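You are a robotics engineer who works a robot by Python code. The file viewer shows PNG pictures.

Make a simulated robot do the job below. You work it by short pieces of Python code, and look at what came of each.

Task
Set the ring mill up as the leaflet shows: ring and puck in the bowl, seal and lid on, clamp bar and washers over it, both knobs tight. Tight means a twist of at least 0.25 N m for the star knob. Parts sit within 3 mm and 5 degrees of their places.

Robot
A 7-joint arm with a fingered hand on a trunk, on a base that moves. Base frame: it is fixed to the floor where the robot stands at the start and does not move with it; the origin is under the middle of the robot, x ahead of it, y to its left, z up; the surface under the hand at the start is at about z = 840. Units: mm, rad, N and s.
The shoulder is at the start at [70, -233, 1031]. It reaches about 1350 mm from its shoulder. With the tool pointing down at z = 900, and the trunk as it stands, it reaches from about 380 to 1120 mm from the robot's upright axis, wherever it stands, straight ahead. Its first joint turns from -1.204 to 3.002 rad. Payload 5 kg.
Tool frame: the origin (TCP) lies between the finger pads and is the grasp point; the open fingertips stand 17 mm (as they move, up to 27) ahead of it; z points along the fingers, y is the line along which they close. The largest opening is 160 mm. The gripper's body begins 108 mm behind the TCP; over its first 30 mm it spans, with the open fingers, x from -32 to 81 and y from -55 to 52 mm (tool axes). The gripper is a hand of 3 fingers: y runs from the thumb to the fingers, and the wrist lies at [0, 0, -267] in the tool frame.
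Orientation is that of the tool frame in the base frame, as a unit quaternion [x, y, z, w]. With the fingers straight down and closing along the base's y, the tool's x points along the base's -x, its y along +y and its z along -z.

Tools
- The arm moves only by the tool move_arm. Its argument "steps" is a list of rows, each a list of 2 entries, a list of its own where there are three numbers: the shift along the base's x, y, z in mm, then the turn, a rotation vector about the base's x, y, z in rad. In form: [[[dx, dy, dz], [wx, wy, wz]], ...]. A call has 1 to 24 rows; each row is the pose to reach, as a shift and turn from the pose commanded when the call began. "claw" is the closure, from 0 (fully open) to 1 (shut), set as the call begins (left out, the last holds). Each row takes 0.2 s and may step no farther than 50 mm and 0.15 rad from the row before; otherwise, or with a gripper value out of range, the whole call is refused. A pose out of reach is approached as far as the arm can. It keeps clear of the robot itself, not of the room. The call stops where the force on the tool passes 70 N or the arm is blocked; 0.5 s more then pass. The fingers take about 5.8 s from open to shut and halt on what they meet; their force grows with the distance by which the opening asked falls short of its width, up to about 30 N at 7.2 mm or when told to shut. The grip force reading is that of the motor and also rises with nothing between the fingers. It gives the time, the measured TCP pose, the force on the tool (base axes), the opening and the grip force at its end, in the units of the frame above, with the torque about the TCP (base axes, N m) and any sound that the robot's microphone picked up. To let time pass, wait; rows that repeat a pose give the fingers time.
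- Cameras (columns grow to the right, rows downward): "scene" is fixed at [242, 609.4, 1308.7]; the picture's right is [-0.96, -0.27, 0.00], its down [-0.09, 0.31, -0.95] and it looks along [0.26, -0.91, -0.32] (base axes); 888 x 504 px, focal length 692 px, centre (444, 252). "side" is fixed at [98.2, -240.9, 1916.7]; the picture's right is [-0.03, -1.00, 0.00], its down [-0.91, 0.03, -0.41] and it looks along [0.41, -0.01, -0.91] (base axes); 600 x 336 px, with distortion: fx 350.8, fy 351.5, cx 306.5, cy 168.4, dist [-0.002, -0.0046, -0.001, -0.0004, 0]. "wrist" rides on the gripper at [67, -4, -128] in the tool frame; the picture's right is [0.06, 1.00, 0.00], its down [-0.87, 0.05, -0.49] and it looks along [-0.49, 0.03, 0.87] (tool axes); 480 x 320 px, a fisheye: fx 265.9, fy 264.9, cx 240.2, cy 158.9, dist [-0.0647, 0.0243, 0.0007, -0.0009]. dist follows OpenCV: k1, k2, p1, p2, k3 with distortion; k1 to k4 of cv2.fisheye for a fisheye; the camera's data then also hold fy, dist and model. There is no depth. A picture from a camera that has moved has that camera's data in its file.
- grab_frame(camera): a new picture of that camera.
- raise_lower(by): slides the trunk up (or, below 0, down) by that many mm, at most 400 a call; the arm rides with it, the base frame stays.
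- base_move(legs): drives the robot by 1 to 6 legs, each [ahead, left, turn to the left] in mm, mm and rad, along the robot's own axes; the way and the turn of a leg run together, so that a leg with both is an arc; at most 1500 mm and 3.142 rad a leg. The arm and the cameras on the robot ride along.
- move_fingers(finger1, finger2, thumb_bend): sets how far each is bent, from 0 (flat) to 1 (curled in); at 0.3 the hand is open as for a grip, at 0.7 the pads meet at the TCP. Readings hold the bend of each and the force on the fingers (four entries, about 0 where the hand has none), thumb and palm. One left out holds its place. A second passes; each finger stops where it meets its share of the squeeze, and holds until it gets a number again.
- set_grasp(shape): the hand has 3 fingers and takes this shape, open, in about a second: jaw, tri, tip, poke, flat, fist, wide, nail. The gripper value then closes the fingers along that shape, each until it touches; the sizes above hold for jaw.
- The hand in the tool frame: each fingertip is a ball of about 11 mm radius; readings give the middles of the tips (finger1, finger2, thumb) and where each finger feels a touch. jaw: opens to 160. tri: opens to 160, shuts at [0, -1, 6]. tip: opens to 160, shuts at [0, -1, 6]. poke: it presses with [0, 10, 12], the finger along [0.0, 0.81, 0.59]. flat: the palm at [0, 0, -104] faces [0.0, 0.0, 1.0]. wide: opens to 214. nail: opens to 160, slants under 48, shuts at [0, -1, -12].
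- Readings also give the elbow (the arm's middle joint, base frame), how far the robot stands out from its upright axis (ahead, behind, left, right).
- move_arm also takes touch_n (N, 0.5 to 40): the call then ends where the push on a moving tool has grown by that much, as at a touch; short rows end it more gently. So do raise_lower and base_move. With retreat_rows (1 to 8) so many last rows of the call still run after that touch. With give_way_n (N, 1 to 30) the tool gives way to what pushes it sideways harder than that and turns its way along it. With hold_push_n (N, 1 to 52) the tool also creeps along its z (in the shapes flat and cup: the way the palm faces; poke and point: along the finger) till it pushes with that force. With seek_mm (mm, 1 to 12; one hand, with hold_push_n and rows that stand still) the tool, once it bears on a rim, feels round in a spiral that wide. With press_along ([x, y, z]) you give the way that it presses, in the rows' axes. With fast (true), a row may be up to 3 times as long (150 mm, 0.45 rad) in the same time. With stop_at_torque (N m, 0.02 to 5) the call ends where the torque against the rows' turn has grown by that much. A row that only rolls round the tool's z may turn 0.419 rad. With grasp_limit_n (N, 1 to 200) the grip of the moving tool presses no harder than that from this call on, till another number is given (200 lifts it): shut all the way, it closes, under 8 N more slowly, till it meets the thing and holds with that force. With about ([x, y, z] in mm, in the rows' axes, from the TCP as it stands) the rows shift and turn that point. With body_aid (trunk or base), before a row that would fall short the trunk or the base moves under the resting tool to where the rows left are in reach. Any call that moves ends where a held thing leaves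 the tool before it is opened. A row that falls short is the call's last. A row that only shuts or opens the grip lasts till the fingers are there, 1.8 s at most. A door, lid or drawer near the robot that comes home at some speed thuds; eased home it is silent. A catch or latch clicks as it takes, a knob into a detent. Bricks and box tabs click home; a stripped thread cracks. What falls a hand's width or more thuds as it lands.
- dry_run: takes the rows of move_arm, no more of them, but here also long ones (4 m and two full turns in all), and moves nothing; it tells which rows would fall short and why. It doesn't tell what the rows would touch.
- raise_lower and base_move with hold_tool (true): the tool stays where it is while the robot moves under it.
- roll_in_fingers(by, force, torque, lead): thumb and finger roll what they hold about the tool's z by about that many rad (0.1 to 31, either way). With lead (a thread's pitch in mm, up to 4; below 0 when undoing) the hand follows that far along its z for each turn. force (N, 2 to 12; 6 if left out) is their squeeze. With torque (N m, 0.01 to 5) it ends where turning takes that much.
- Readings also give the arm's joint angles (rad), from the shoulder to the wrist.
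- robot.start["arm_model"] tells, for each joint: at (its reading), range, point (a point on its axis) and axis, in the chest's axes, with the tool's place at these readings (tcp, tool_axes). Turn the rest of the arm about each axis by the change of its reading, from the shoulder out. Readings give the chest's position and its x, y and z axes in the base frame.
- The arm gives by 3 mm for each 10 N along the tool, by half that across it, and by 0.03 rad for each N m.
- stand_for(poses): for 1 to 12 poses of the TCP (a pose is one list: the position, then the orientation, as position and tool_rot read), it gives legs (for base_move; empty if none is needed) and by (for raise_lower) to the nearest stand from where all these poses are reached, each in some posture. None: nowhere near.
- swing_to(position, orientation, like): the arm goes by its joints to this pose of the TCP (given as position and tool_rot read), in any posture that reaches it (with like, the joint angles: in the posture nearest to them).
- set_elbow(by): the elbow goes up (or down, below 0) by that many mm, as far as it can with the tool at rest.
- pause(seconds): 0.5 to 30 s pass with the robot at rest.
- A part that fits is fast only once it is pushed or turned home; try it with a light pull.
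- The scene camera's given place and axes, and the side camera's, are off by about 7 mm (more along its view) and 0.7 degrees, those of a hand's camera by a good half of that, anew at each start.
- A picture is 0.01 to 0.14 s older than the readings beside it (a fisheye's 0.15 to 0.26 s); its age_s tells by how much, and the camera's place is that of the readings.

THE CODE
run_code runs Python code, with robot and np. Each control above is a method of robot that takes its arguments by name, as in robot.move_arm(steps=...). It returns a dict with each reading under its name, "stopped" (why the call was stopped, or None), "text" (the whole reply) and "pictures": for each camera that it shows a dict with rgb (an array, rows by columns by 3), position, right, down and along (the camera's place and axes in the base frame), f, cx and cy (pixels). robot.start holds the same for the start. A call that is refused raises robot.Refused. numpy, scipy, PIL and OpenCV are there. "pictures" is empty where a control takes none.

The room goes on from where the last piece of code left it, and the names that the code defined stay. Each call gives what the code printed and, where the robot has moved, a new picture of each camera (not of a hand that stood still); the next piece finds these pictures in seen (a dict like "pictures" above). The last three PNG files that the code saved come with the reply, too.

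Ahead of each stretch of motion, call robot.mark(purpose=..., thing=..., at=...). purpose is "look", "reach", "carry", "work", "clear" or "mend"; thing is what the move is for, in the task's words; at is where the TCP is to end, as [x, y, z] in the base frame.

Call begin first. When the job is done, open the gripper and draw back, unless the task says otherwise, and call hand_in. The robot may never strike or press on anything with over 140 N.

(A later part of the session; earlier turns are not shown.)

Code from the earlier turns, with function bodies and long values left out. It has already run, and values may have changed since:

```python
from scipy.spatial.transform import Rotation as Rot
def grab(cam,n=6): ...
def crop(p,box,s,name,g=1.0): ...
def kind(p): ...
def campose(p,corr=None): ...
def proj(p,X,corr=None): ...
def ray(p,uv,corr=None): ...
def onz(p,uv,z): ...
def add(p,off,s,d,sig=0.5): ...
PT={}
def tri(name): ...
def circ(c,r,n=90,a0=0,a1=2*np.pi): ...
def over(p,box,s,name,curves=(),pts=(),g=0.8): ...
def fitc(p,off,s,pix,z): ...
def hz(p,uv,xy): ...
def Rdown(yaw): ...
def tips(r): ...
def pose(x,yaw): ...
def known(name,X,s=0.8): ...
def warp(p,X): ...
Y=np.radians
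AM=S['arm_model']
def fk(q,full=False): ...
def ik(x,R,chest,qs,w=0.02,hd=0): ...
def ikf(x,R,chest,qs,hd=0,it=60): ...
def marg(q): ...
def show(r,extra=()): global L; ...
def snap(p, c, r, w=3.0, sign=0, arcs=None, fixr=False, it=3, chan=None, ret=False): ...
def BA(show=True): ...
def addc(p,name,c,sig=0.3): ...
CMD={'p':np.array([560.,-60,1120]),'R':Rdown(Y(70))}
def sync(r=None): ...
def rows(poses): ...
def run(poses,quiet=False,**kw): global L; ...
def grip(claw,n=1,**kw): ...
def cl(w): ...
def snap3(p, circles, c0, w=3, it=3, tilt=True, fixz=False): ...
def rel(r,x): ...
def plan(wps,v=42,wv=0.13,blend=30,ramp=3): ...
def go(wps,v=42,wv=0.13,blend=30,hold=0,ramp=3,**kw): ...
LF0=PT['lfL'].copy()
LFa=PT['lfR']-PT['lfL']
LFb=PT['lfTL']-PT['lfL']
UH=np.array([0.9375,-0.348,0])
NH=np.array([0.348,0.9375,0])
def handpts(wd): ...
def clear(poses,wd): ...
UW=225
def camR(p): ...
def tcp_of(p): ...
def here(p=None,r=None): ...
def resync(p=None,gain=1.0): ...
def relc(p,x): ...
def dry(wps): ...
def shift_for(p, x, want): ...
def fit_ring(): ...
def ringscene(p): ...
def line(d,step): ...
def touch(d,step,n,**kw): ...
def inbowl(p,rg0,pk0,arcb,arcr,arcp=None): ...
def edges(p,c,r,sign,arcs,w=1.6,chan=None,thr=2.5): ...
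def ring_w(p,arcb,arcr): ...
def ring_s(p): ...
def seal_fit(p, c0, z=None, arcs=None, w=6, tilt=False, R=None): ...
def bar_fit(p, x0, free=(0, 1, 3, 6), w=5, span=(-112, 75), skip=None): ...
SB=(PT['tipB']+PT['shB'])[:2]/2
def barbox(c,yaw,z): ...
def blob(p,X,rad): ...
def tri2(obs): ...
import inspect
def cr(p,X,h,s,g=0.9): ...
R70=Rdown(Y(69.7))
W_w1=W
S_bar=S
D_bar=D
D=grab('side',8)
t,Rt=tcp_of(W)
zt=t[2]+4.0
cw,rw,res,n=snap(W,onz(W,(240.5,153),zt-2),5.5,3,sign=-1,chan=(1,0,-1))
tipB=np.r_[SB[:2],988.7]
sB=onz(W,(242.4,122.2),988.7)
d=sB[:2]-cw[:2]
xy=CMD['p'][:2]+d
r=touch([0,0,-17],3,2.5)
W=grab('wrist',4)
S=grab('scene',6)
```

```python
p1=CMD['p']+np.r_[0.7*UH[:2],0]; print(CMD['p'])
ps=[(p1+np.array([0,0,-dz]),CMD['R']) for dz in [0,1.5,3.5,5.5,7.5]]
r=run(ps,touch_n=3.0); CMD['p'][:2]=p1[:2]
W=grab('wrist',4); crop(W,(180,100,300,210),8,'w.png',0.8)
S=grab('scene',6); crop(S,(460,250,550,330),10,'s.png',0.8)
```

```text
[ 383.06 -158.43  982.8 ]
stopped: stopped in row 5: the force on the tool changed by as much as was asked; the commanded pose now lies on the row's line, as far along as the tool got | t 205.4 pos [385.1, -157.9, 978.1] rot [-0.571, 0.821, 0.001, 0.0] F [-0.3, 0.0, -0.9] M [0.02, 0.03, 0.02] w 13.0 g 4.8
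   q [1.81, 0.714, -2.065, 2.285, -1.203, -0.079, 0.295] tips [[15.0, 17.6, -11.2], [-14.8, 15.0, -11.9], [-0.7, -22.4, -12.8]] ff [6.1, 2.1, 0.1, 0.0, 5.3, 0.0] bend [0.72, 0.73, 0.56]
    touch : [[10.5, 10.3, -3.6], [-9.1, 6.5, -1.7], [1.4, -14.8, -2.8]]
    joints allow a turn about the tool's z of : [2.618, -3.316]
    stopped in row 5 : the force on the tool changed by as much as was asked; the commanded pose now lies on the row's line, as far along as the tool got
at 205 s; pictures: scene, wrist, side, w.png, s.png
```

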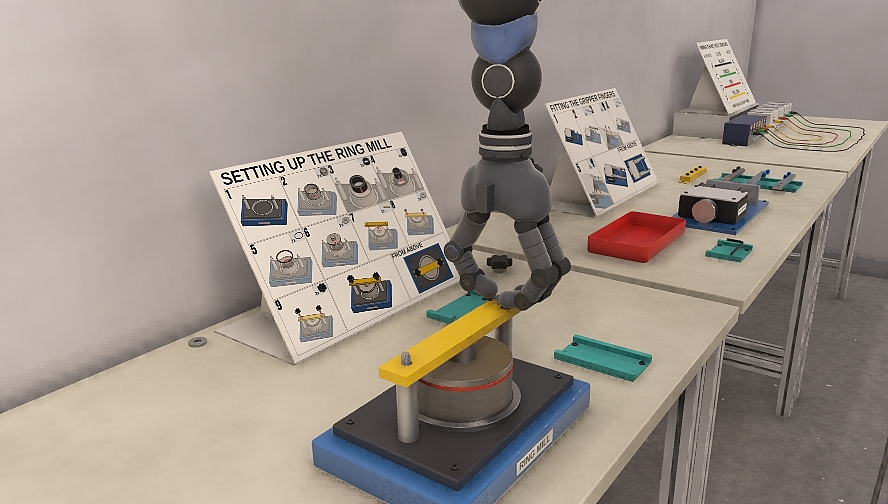

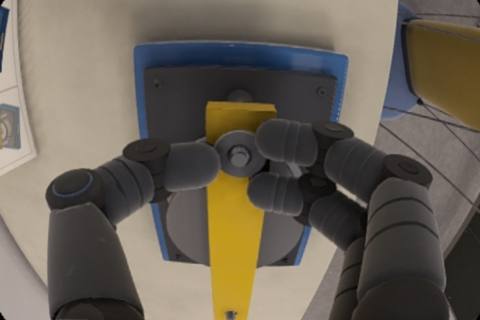

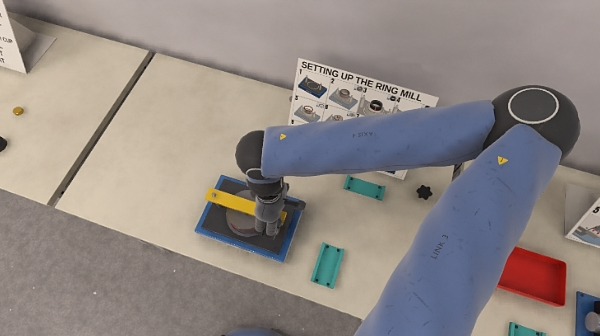

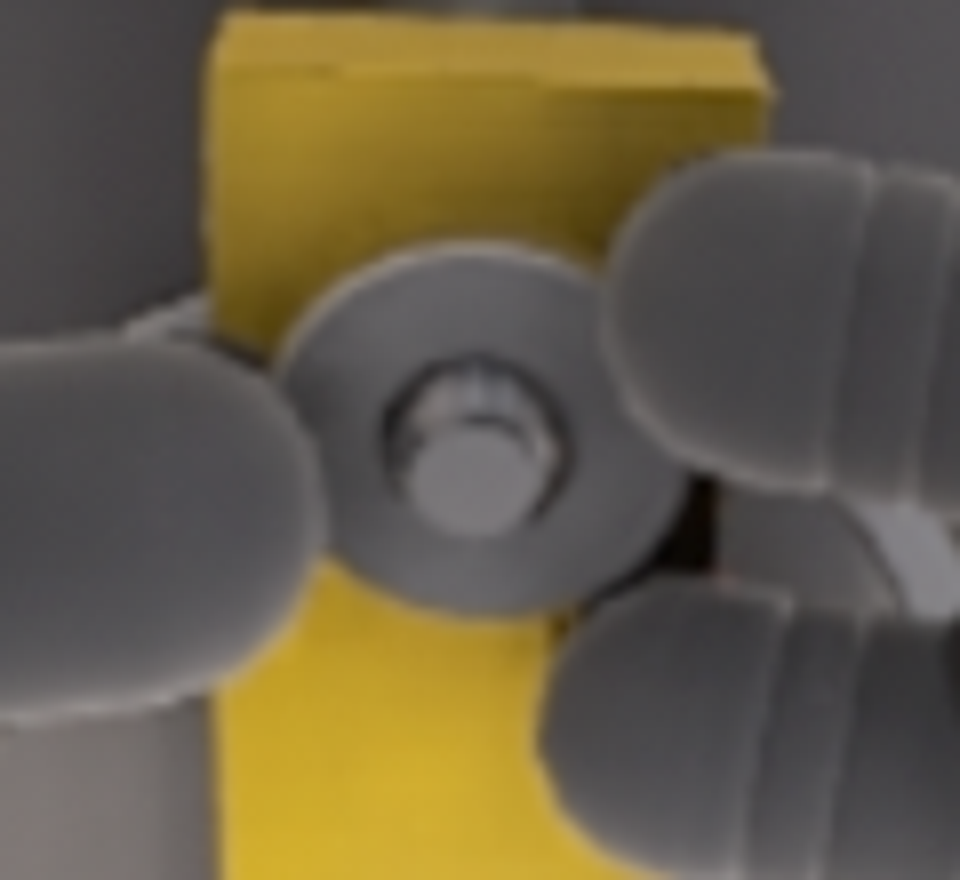

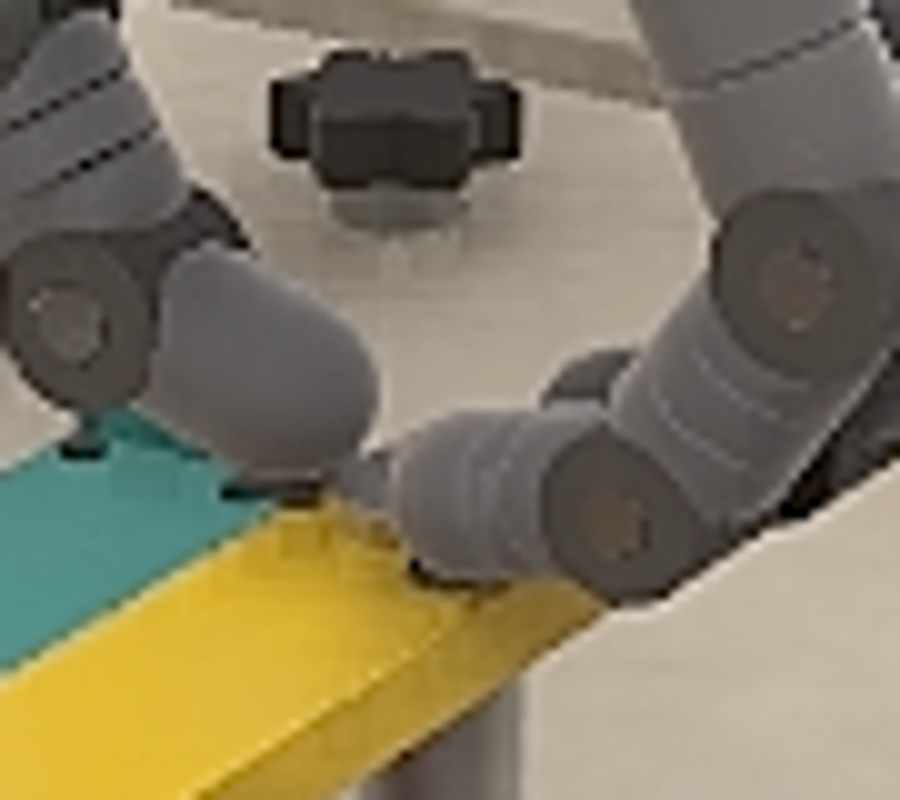

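```python
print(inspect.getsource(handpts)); print(LF0,LFa,LFb,UW); print({k:np.round(v,1).tolist() for k,v in PT.items()})
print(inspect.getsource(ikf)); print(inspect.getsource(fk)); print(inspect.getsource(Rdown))
S=grab('scene',8); crop(S,(0,130,330,440),4,'s.png',0.9); crop(S,(600,0,888,300),4,'s2.png',0.9)
crop(D_bar,(230,30,400,160),7,'d.png',0.9)
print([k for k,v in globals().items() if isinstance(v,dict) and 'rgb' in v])
```

```text
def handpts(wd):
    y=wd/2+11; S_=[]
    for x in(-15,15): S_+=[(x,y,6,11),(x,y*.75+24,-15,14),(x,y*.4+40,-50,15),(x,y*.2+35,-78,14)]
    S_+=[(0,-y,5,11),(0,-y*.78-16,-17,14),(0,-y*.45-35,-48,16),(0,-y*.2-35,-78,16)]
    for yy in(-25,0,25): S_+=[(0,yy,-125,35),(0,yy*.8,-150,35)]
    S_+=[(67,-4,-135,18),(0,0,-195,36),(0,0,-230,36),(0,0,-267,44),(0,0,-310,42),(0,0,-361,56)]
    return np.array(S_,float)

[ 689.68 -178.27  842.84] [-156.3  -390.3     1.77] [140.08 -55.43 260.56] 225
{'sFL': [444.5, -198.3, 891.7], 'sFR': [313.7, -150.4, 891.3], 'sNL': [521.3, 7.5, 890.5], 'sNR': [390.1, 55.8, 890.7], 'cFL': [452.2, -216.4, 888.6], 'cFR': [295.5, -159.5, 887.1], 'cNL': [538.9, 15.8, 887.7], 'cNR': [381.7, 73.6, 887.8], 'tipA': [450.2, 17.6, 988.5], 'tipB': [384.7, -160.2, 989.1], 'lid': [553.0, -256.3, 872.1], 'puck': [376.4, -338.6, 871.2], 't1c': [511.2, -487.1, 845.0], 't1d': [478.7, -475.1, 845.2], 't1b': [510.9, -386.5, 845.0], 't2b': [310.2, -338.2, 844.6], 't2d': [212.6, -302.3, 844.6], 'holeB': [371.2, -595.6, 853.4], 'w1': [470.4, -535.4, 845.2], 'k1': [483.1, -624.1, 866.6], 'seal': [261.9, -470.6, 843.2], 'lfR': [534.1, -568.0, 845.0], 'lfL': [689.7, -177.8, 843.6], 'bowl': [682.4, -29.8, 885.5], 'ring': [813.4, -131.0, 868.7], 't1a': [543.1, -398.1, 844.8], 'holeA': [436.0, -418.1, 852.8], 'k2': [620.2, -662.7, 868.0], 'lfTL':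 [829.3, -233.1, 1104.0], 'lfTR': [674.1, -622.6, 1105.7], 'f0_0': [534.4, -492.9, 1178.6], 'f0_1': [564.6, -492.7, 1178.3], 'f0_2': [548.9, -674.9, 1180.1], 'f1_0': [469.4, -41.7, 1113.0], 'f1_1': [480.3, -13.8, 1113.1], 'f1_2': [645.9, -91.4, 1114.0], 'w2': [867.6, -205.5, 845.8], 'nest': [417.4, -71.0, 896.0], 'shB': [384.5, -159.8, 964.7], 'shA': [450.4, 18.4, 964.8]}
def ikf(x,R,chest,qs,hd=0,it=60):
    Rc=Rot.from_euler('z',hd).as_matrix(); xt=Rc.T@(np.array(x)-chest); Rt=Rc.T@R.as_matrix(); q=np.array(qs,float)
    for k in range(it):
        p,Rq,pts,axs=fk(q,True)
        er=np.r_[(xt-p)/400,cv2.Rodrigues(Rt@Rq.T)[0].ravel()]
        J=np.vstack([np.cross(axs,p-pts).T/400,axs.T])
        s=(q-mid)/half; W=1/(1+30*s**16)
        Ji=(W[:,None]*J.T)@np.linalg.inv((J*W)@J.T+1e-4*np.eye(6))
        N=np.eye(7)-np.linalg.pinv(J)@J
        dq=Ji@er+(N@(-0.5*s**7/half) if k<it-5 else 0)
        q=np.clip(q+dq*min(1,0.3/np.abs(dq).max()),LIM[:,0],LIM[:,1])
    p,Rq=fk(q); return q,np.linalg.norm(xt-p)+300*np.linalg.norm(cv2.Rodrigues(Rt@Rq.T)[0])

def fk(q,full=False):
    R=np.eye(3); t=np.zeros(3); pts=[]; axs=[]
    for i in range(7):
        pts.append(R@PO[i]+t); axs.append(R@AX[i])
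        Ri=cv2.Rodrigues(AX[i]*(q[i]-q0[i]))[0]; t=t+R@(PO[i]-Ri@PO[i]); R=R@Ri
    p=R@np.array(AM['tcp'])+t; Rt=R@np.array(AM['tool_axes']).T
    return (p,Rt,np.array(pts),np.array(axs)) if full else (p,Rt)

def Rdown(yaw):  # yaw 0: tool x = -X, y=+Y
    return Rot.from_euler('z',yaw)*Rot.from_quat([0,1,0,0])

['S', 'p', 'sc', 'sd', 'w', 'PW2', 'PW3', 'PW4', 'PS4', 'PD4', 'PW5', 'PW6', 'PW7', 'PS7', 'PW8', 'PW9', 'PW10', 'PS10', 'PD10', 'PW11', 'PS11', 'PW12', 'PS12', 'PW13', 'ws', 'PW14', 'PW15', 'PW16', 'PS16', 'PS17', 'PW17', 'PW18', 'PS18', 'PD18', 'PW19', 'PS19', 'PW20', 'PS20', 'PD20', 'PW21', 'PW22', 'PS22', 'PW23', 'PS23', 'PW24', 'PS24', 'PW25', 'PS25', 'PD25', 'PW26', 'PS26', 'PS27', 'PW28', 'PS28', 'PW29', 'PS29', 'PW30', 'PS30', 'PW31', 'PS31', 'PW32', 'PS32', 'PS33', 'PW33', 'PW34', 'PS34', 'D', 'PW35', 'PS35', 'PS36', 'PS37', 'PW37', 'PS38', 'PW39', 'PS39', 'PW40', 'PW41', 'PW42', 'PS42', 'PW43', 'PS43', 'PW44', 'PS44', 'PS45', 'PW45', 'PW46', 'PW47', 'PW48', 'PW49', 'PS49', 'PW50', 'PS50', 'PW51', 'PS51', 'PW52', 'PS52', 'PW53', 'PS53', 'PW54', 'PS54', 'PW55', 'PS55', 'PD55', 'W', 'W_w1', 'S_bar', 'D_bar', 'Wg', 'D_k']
at 205 s; pictures: s.png, s2.png, d.png
```

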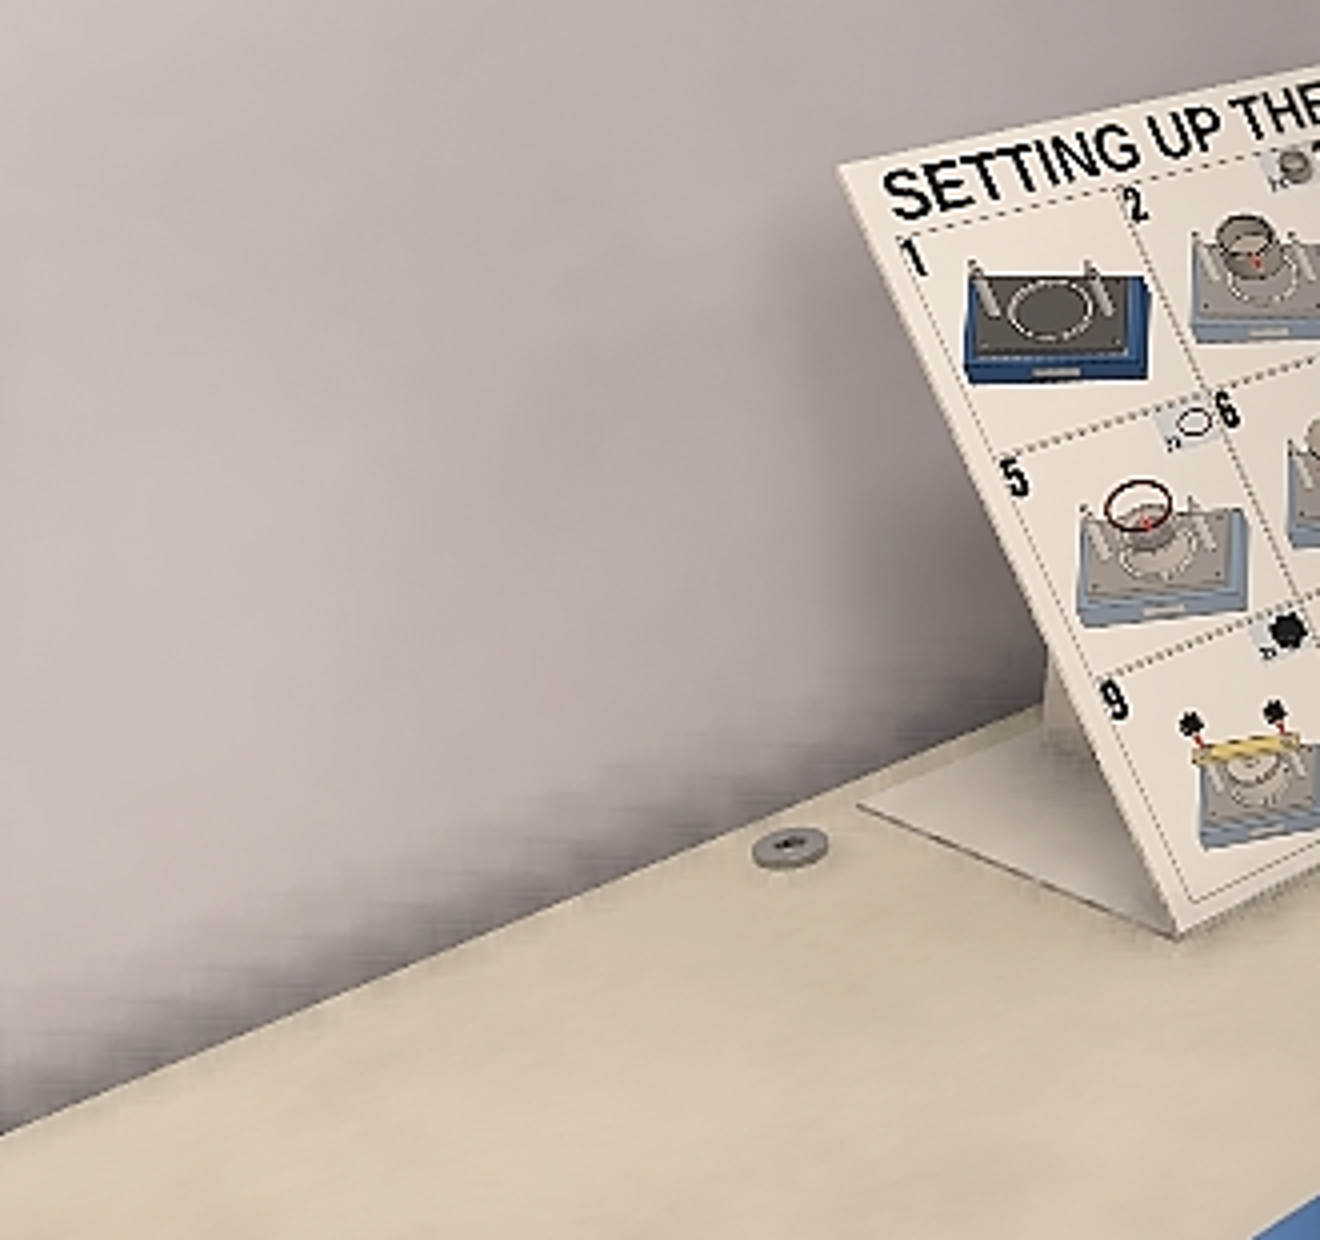

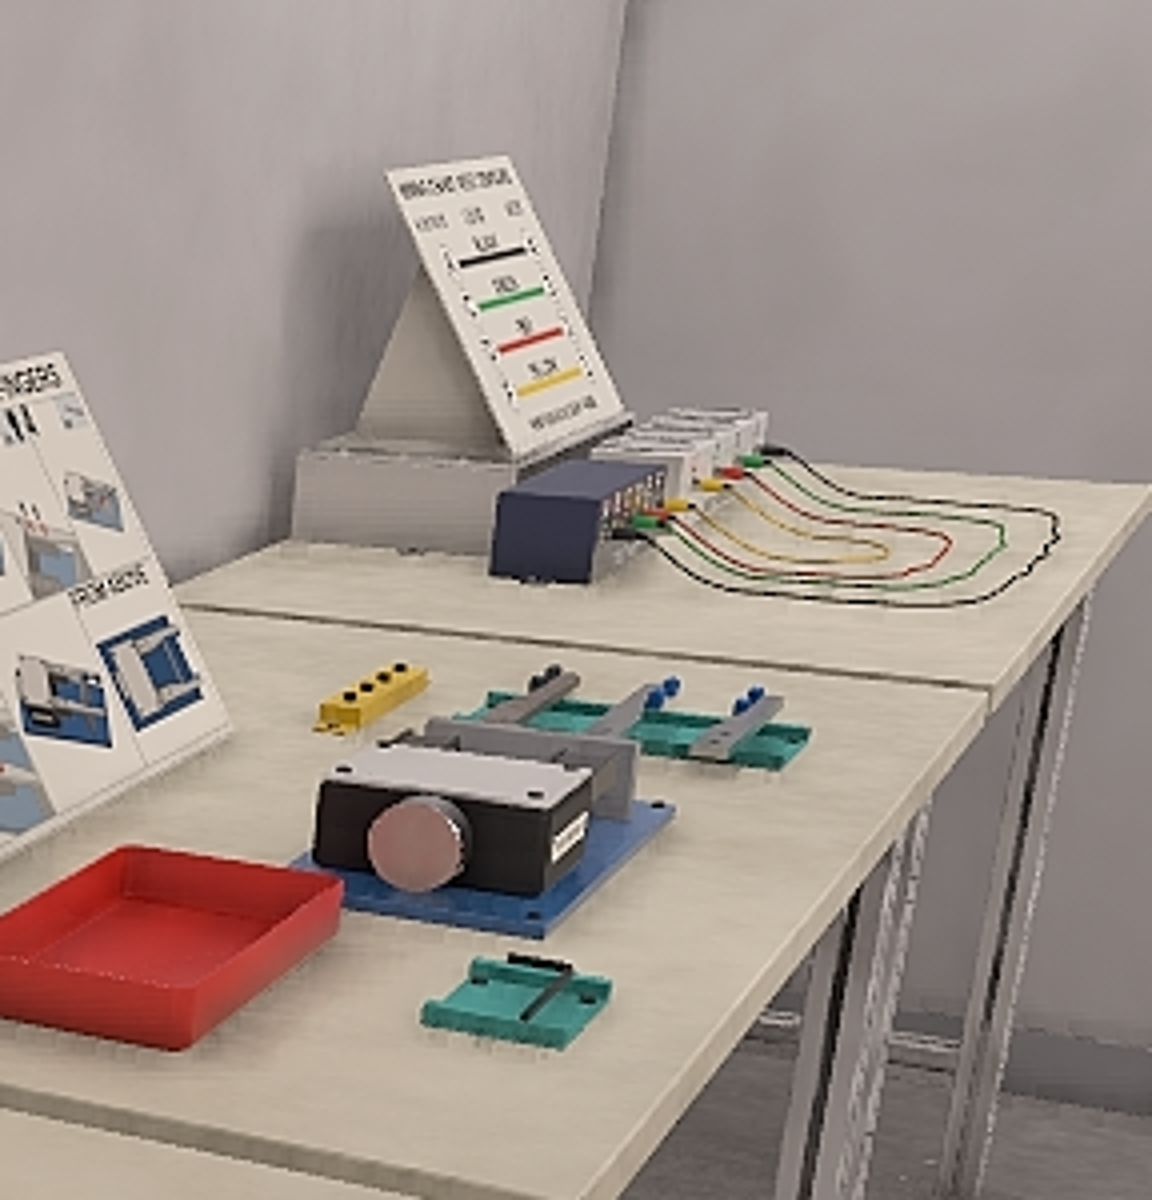

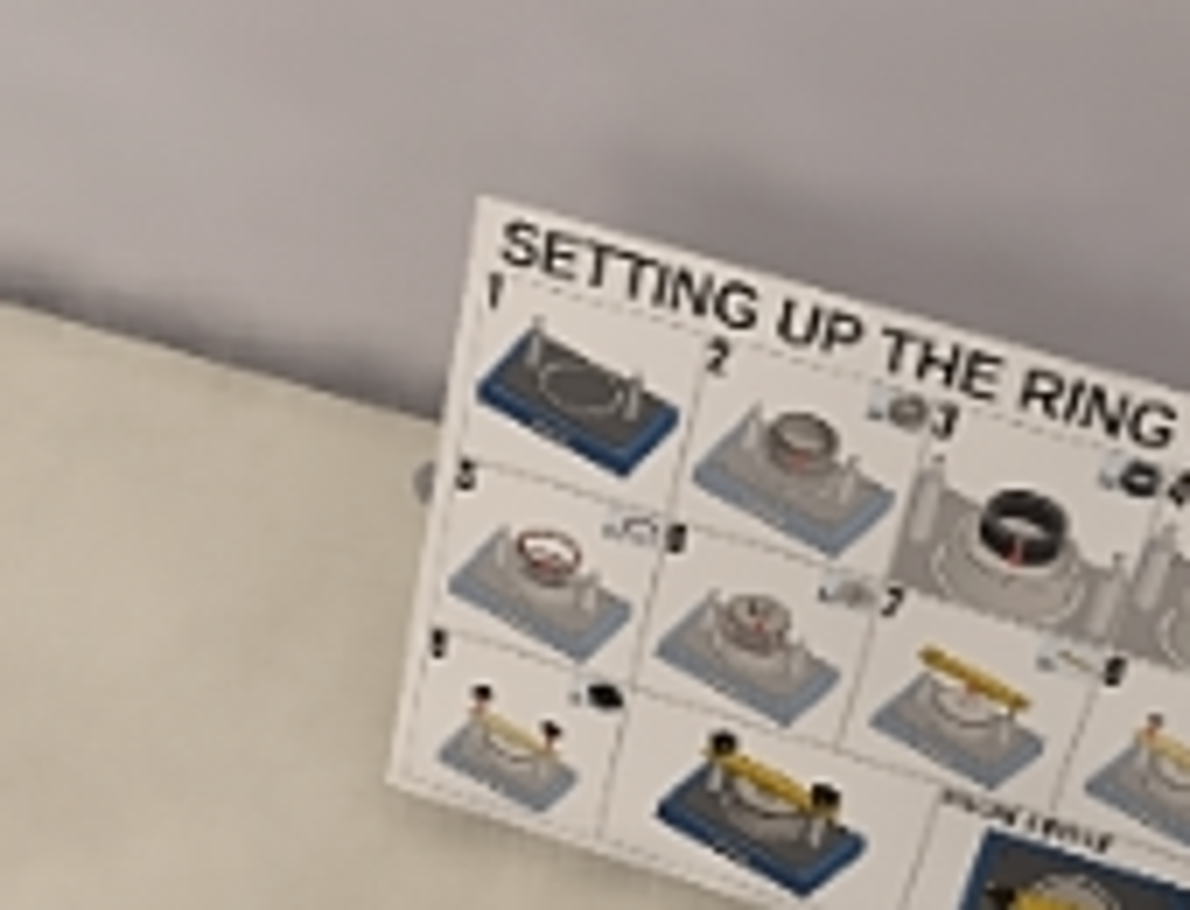

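```python
X=tri2([(S,(195,184)),(D_bar,(317,51))]); print(X); X=X[0] if isinstance(X,tuple) else X; print('shadow u',(X-LF0)@UH)
# room corner
f1=onz(S,(600+1000/4,1092/4),0); f2=onz(S,(600+1150/4,1114/4),0); print(f1,f2,(f1-LF0)@NH,(f2-LF0)@NH)
e=[onz(S,uv,839.5) for uv in [(0,130+1133/4),(1040/4,130+705/4),(600+180/4,585/4),(600+285/4,540/4)]]
print([(round((x-LF0)@UH),round((x-LF0)@NH)) for x in e])
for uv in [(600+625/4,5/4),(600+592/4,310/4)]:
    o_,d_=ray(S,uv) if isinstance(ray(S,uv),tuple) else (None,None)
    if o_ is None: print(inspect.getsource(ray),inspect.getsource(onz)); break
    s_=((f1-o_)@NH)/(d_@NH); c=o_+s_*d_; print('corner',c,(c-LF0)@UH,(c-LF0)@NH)
def handn(wd):
    y=wd/2+11; S_=[]
    for x in(-15,15): S_+=[(x,y,-12,11),(x,y+25,-17,14),(x,y*.5+52,-50,15),(x,y*.2+45,-78,14)]
    S_+=[(0,-y,-12,11),(0,-y-24,-24,14),(0,-y*.5-52,-55,16),(0,-y*.2-45,-80,16)]
    for yy in(-25,0,25): S_+=[(0,yy,-125,33),(0,yy*.8,-148,33)]
    S_+=[(67,-4,-135,18),(0,0,-195,34),(0,0,-230,30),(0,0,-267,42),(0,0,-310,42),(0,0,-361,54)]
    return np.array(S_,float)
def sph(p,c,r):
    v=c-np.array(p['position']); v/=np.linalg.norm(v); a=np.cross(v,[0,0,1]); a/=np.linalg.norm(a); b=np.cross(v,a); t=np.linspace(0,2*np.pi,50)[:,None]
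    return c+r*(np.cos(t)*a+np.sin(t)*b)
t1,R1=tcp_of(W_w1); H=handn(44)
over(S_bar,(430,20,590,300),4,'h.png',[sph(S_bar,t1+R1.apply(h[:3]),h[3]) for h in H])
t1,R1=tcp_of(W); H=handn(16)
over(S,(420,0,600,320),4,'h2.png',[sph(S,t1+R1.apply(h[:3]),h[3]) for h in H])
print(AM)
```

```text
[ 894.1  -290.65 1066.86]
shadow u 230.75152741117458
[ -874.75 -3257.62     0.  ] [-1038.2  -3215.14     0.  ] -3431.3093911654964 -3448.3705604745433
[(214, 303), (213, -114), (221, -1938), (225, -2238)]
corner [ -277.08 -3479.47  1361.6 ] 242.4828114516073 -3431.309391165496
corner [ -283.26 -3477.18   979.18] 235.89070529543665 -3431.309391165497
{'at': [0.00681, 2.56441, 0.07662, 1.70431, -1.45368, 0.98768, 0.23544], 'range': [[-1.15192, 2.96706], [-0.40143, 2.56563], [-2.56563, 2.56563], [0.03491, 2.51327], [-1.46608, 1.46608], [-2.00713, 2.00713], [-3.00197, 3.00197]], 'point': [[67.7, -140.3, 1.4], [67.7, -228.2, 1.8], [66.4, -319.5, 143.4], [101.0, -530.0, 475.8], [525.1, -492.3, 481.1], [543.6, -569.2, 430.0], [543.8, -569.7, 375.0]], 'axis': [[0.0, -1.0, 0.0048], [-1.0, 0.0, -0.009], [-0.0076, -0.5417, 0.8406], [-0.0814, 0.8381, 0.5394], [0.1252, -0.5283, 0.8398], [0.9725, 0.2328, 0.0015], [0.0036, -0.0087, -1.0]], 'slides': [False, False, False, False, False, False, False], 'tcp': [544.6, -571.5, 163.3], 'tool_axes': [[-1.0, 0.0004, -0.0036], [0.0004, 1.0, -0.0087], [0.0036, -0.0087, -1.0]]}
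at 205 s; pictures: h.png, h2.png
```

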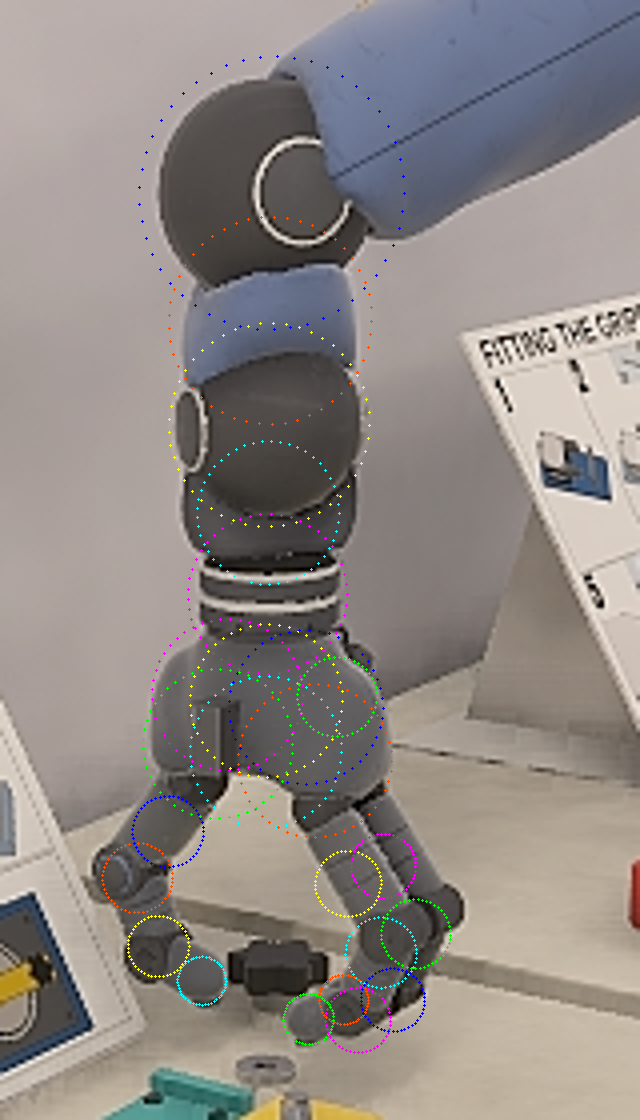

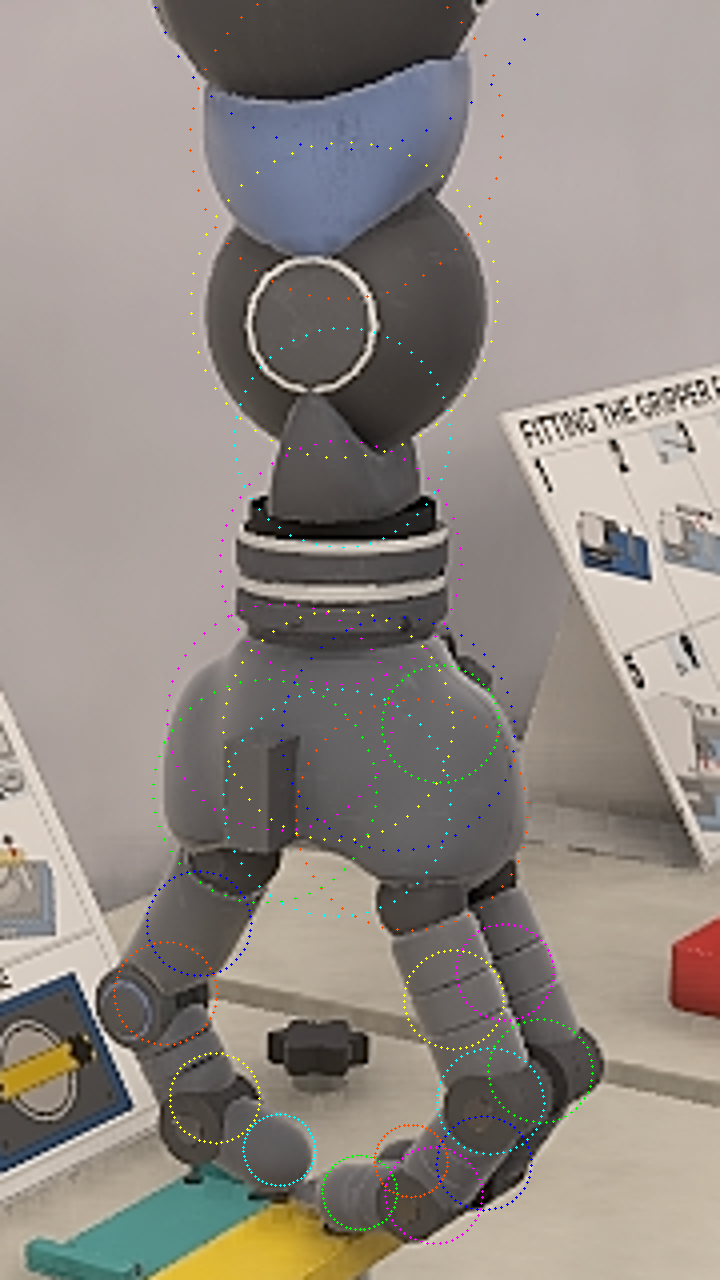

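```python
def handn(wd):
    y=wd/2+11; S_=[]
    for x in(-15,15): S_+=[(x,y,-12,11),(x,y+22,-17,14),(x,y*.5+52,-50,17),(x,y*.2+45,-78,14)]
    S_+=[(0,-y,-12,11),(0,-y-24,-22,15),(0,-y*.5-52,-55,18),(0,-y*.2-45,-80,16)]
    for yy in(-25,0,25): S_+=[(0,yy,-125,33),(0,yy*.8,-148,33)]
    S_+=[(67,-4,-135,20),(0,0,-195,32),(0,0,-230,36),(0,0,-267,40),(0,0,-310,38),(0,0,-361,50)]
    return np.array(S_,float)
def clearn(poses,wd,detail=False,hf=handn):
    H=hf(wd); lf=np.full(len(H),1e9); wl=lf.copy()
    for p,R in poses:
        X=p+R.apply(H[:,:3]); d=X-LF0
        a=np.clip(d@LFa/(LFa@LFa),0,1); b=np.clip(d@LFb/(LFb@LFb),0,1)
        lf=np.minimum(lf,np.linalg.norm(d-a[:,None]*LFa-b[:,None]*LFb,axis=1)-H[:,3]); wl=np.minimum(wl,UW-d@UH-H[:,3])
    return dict(leaf=(round(lf.min()),H[lf.argmin(),:3].round().tolist()),wall=(round(wl.min()),H[wl.argmin(),:3].round().tolist()))
def tilted(yaw,tu,tn):  # top of the hand leans toward -u by tu, +n by tn (deg)
    v=-UH*Y(tu)+NH*Y(tn); return Rot.from_rotvec(np.cross([0,0,1.],v))*Rdown(Y(yaw))
w2=np.array([869.0,-206.0,839.5]); print((w2-LF0)@UH,(w2-LF0)@NH)
wd_=onz(S,(1045/4,130+735/4),841); print('wedge',(wd_-LF0)@UH,(wd_-LF0)@NH)
for yaw in(-35,-25,-20,-10):
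    for tu,tn in[(0,0),(1.5,2),(2,2),(2,3),(3,3)]:
        print(yaw,tu,tn,clearn([(w2,tilted(yaw,tu,tn))],36))
Rw=tilted(-22,2,2.5)
ch=np.array(L['chest position']); q,e=ikf(w2,Rw,ch,L['joint angles']); print(q,e)
pts=fk(q,True)[2]+ch; print(pts[3:], (pts[3:]-LF0)@UH,(pts[3:]-LF0)@NH)
p0=CMD['p'].copy(); pre=w2+110*NH-25*UH+[0,0,28]
wps=[(p0+[0,0,45],R70,1.6),(np.array([600,-105,1020.]),tilted(20,1,1)),(pre-40*UH+[0,0,40],Rw),(pre,Rw,1.3)]
dry(wps+[(w2+[0,0,20],Rw),(w2+[0,0,-3],Rw)]); print(clearn(plan(wps),36))
```

```text
177.76629211113985 36.40476583743911
wedge 183.34392896489118 -92.03519046524636
-35 0 0 {'leaf': (8, [0.0, 0.0, -267.0]), 'wall': (-3, [0.0, 0.0, -361.0])}
-35 1.5 2 {'leaf': (13, [0.0, 0.0, -267.0]), 'wall': (0, [-15.0, 66.0, -50.0])}
-35 2 2 {'leaf': (12, [0.0, 0.0, -267.0]), 'wall': (1, [-15.0, 66.0, -50.0])}
-35 2 3 {'leaf': (17, [0.0, 0.0, -267.0]), 'wall': (1, [-15.0, 66.0, -50.0])}
-35 3 3 {'leaf': (15, [0.0, 0.0, -267.0]), 'wall': (1, [-15.0, 66.0, -50.0])}
-25 0 0 {'leaf': (8, [0.0, 0.0, -267.0]), 'wall': (-3, [0.0, 0.0, -361.0])}
-25 1.5 2 {'leaf': (13, [0.0, 0.0, -267.0]), 'wall': (7, [0.0, 0.0, -361.0])}
-25 2 2 {'leaf': (12, [0.0, 0.0, -267.0]), 'wall': (10, [0.0, 0.0, -361.0])}
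-25 2 3 {'leaf': (17, [0.0, 0.0, -267.0]), 'wall': (10, [0.0, 0.0, -361.0])}
-25 3 3 {'leaf': (15, [0.0, 0.0, -267.0]), 'wall': (12, [-15.0, 66.0, -50.0])}
-20 0 0 {'leaf': (8, [0.0, 0.0, -267.0]), 'wall': (-3, [0.0, 0.0, -361.0])}
-20 1.5 2 {'leaf': (13, [0.0, 0.0, -267.0]), 'wall': (7, [0.0, 0.0, -361.0])}
-20 2 2 {'leaf': (12, [0.0, 0.0, -267.0]), 'wall': (10, [0.0, 0.0, -361.0])}
-20 2 3 {'leaf': (17, [0.0, 0.0, -267.0]), 'wall': (10, [0.0, 0.0, -361.0])}
-20 3 3 {'leaf': (15, [0.0, 0.0, -267.0]), 'wall': (16, [0.0, 0.0, -361.0])}
-10 0 0 {'leaf': (8, [0.0, 0.0, -267.0]), 'wall': (-3, [0.0, 0.0, -361.0])}
-10 1.5 2 {'leaf': (13, [0.0, 0.0, -267.0]), 'wall': (7, [0.0, 0.0, -361.0])}
-10 2 2 {'leaf': (12, [0.0, 0.0, -267.0]), 'wall': (10, [0.0, 0.0, -361.0])}
-10 2 3 {'leaf': (17, [0.0, 0.0, -267.0]), 'wall': (10, [0.0, 0.0, -361.0])}
-10 3 3 {'leaf': (15, [0.0, 0.0, -267.0]), 'wall': (16, [0.0, 0.0, -361.0])}
[ 1.46  0.17 -2.07  0.56 -1.19  0.32  0.88] 1.3212274210638337e-12
[[ 459.4  -264.42 1331.43]
 [ 848.79 -161.22 1193.48]
 [ 864.26 -191.86 1105.79]
 [ 865.24 -194.8  1050.88]] [-185.91  143.24  168.41  170.34] [-160.91   71.35   48.01   45.6 ]
dry: every row is in reach
{'leaf': (42, [0.0, -66.0, -55.0]), 'wall': (35, [0.0, 0.0, -361.0])}
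at 205 s; pictures: scene, wrist, side
```

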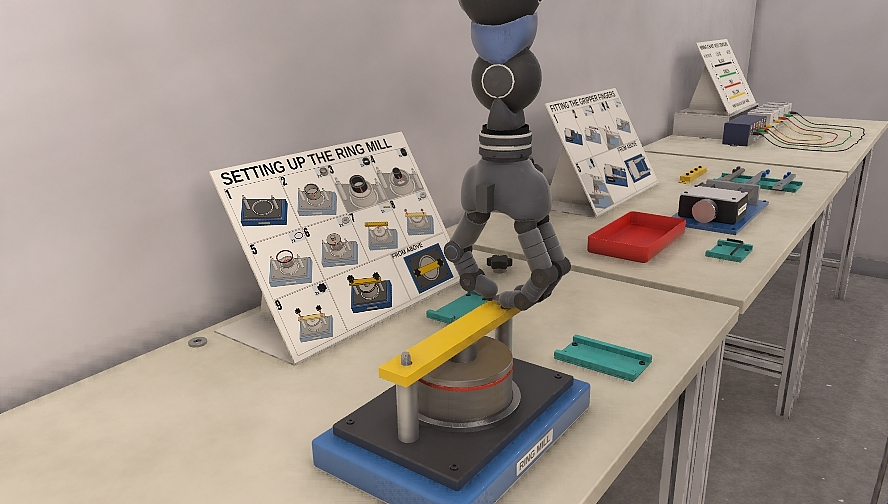

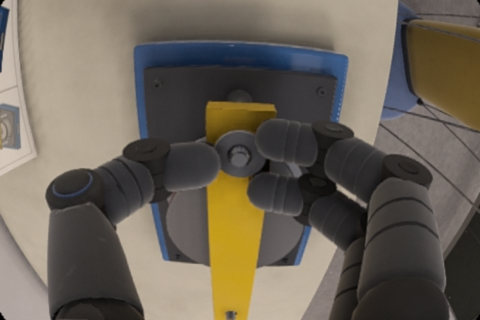

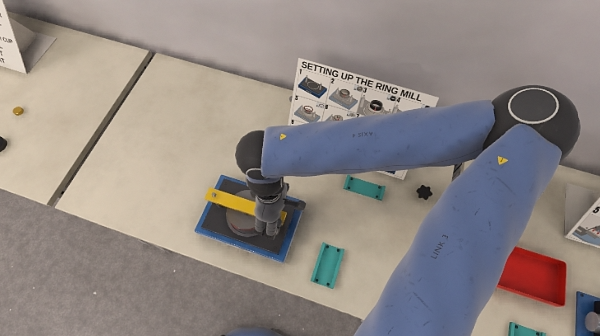

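```python
Rw=tilted(-20,2,2.5)
p0=CMD['p'].copy(); pre=w2+70*NH-6*UH+[0,0,24]
wps=[(p0+[0,0,45],R70,1.6),(np.array([590,-95,1025.]),tilted(25,1,1)),(w2+135*NH-70*UH+[0,0,75],Rw),(w2+110*NH-14*UH+[0,0,32],Rw,1.5),(pre,Rw,2)]
print(clearn(plan(wps,blend=22),36),clear(plan(wps,blend=22)[3:],36))
if dry(wps):
    robot.mark(purpose='clear',thing='washer',at=[float(x) for x in p0+[0,0,45]])
    grip(cl(35),1)
    robot.mark(purpose='reach',thing='second washer',at=[869.0,-206.0,840])
    r=go(wps,hold=1,blend=22)
```

```text
{'leaf': (63, [0.0, -66.0, -55.0]), 'wall': (16, [0.0, 0.0, -361.0])} {'leaf': 77, 'wall': 10, 'post': 17}
dry: every row is in reach
stopped: None | t 206.8 pos [385.2, -157.9, 978.3] rot [-0.571, 0.821, 0.001, 0.0] F [-0.5, 0.4, 0.4] M [-0.01, -0.02, 0.01] w 34.7 g 0.1
   q [1.812, 0.714, -2.065, 2.285, -1.203, -0.079, 0.295] tips [[15.0, 27.0, -12.5], [-15.5, 28.1, -12.1], [0.6, -28.8, -14.2]] ff [0.0, 0.0, 0.0, 0.0, 0.1, 0.0] bend [0.66, 0.66, 0.51]
    mean force : [-0.03, 0.09, -0.05]
    joints allow a turn about the tool's z of : [2.618, -3.316]
stopped: None | t 211.7 pos [892.1, -136.8, 862.3] rot [0.174, 0.984, -0.026, 0.011] F [-0.3, -0.8, -0.2] M [-0.01, 0.0, -0.02] w 35.2 g 0.0
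   q [1.477, -0.012, -2.292, 0.379, -1.171, 0.557, 0.897] tips [[15.0, 27.0, -12.5], [-15.5, 28.1, -12.1], [0.6, -28.8, -14.2]] ff [0.0, 0.0, 0.0, 0.0, 0.0, 0.1] bend [0.66, 0.66, 0.51]
    joints allow a turn about the tool's z of : [2.094, -4.189]
at 212 s; pictures: scene, wrist, side
```

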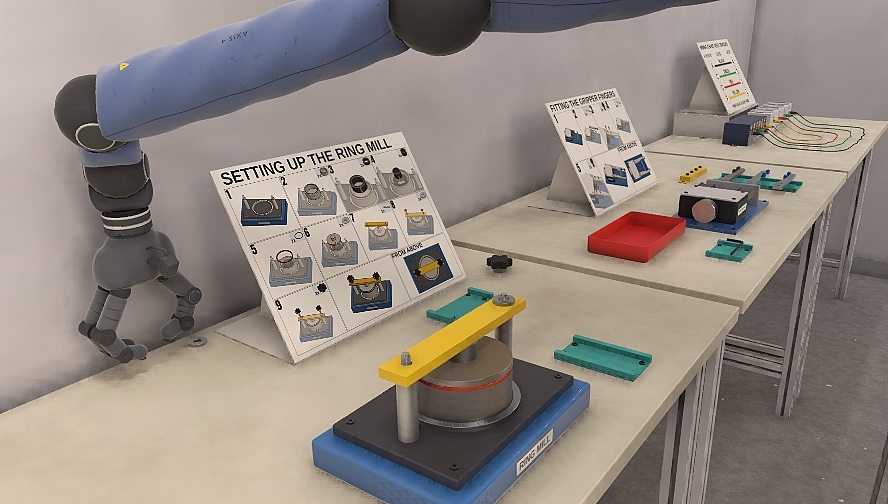

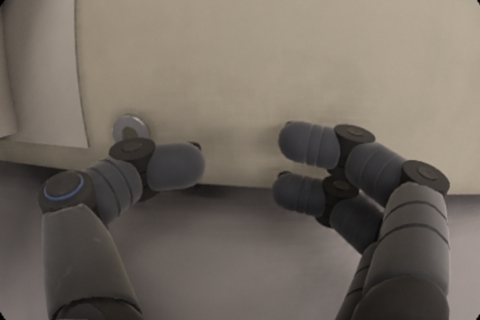

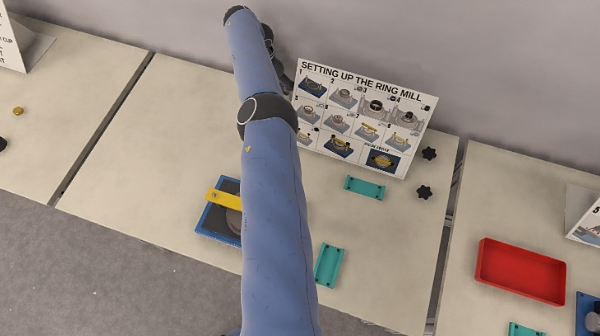

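```python
W=grab('wrist',8);S=grab('scene',8);D=grab('side',10); D_k=D
t,Rt=tcp_of(W); print(t,CMD['p'],L['position'])
c=onz(W,(130.5,132),843.5); c,rr,res,n=snap(W,c,13.75,3,sign=0,arcs=[(80,250)]); print(c,rr,res,n,relc(W,c))
over(W,(40,70,220,200),6,'w.png',[circ(c,13.75,60),circ(c,5.75,40)])
for uv in[(88,148),(76,20),(240,186),(20,164)]:
    x=onz(W,uv,840); print(uv,(x-LF0)@UH,(x-LF0)@NH)
H=handn(36)
over(S,(40,60,300,380),4,'s.png',[sph(S,t+Rt.apply(h[:3]),h[3]) for h in H]+[circ(c,13.75,60)])
print(L['chest position'],L['elbow'])
```

```text
[ 893.29 -137.76  863.15] [ 887.74 -138.29  863.5 ] [892.1, -136.8, 862.3]
[ 870.29 -206.8   843.5 ] 13.72 0.09 55 [ -1.67 -71.73  23.11]
(88, 148) 194.06943409697848 -5.740386348873892
(76, 20) 98.64190835805246 -1.4367702125981214
(240, 186) 216.34698674730495 110.44931493350171
(20, 164) 217.85497463349066 -106.31054192964191
[-160.3, 27.6, 1409.8] [456.9, -170.5, 1334.0]
at 212 s; pictures: w.png, s.png
```

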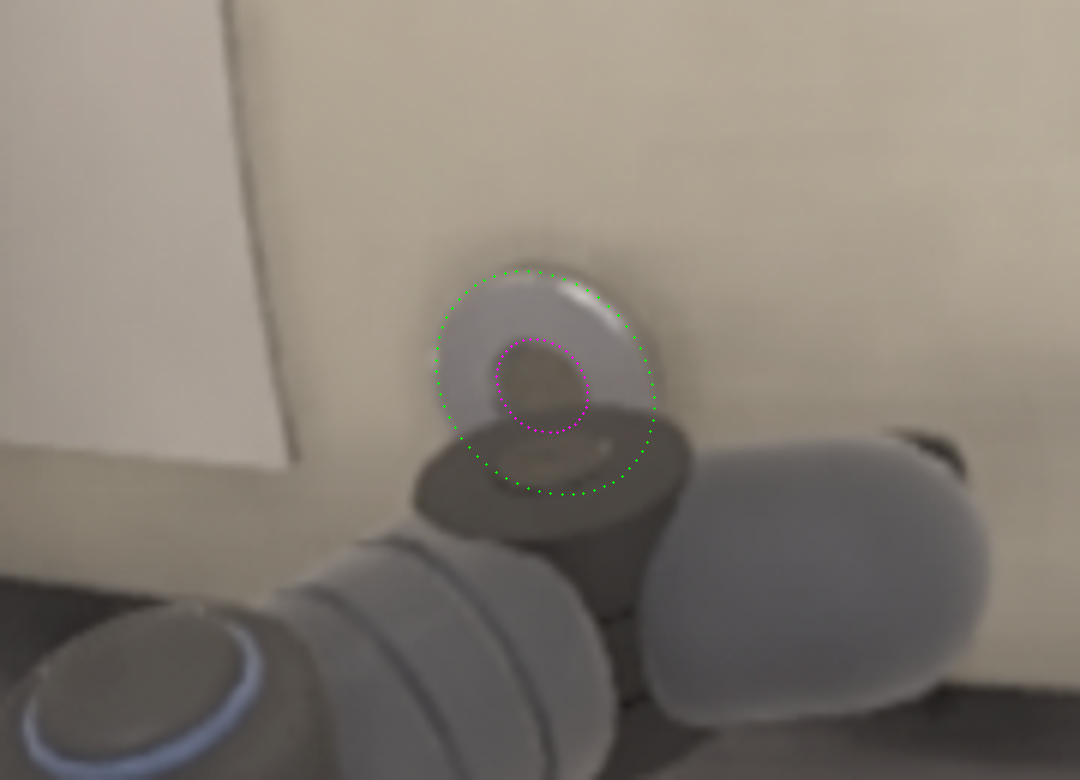

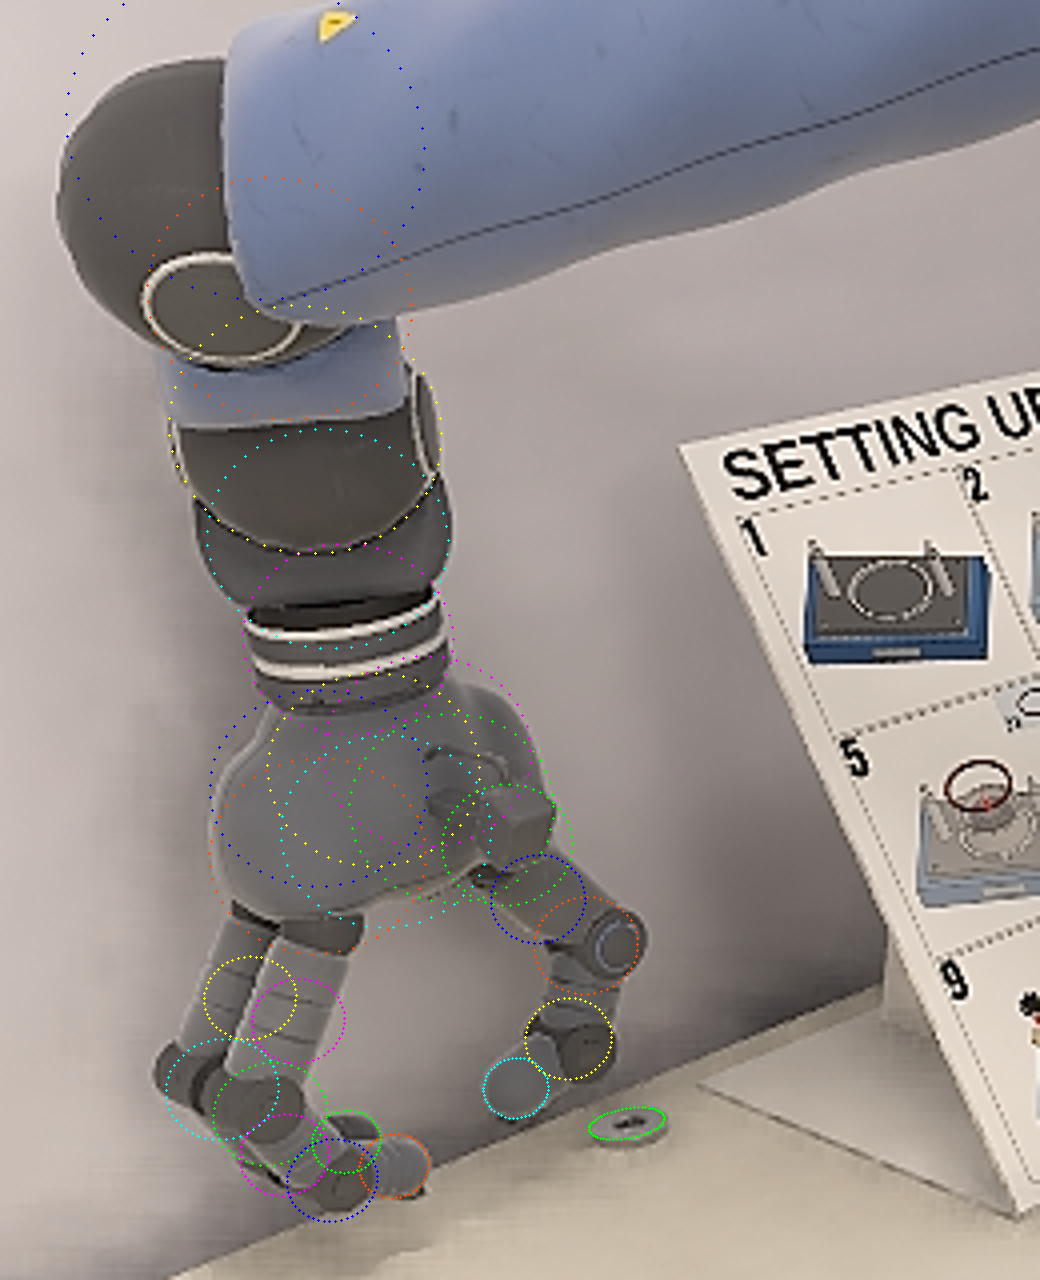

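```python
resync(W)
d=c[:2]-t[:2]; xy=CMD['p'][:2]+d+0.2*NH[:2]
wps=[(np.r_[xy,855.],None),(np.r_[xy,846.5],None,1.5)]
print(clearn(plan(wps,v=14,blend=5,ramp=2),36))
r=go(wps,v=14,blend=5,ramp=2,hold=1)
W=grab('wrist',6); t,Rt=tcp_of(W)
c,rr,res,n=snap(W,c,13.75,4,sign=1,arcs=[(-110,70)],fixr=True); print(c,rr,res,n,relc(W,c),t)
over(W,(150,90,330,220),6,'w.png',[circ(c,13.75,60),circ(c,5.75,40)])
```

```text
resync [ 4.96  1.01 -0.78]
{'leaf': (16, [0.0, 0.0, -267.0]), 'wall': (9, [0.0, 0.0, -361.0])}
stopped: None | t 214.3 pos [864.9, -207.2, 847.7] rot [0.174, 0.984, -0.024, 0.01] F [-0.2, 0.3, 0.8] M [0.02, -0.01, 0.01] w 35.2 g 0.1
   q [1.511, 0.19, -2.149, 0.663, -1.148, 0.356, 0.925] tips [[15.0, 27.0, -12.5], [-15.5, 28.1, -12.1], [0.6, -28.8, -14.2]] ff [0.0, 0.0, 0.0, 0.0, 0.1, 0.0] bend [0.66, 0.66, 0.51]
    joints allow a turn about the tool's z of : [2.443, -4.189]
[ 868.71 -209.38  843.5 ] 13.75 0.28 8 [-2.93  0.07  5.48] [ 865.88 -208.15  848.89]
at 214 s; pictures: scene, wrist, side, w.png
```

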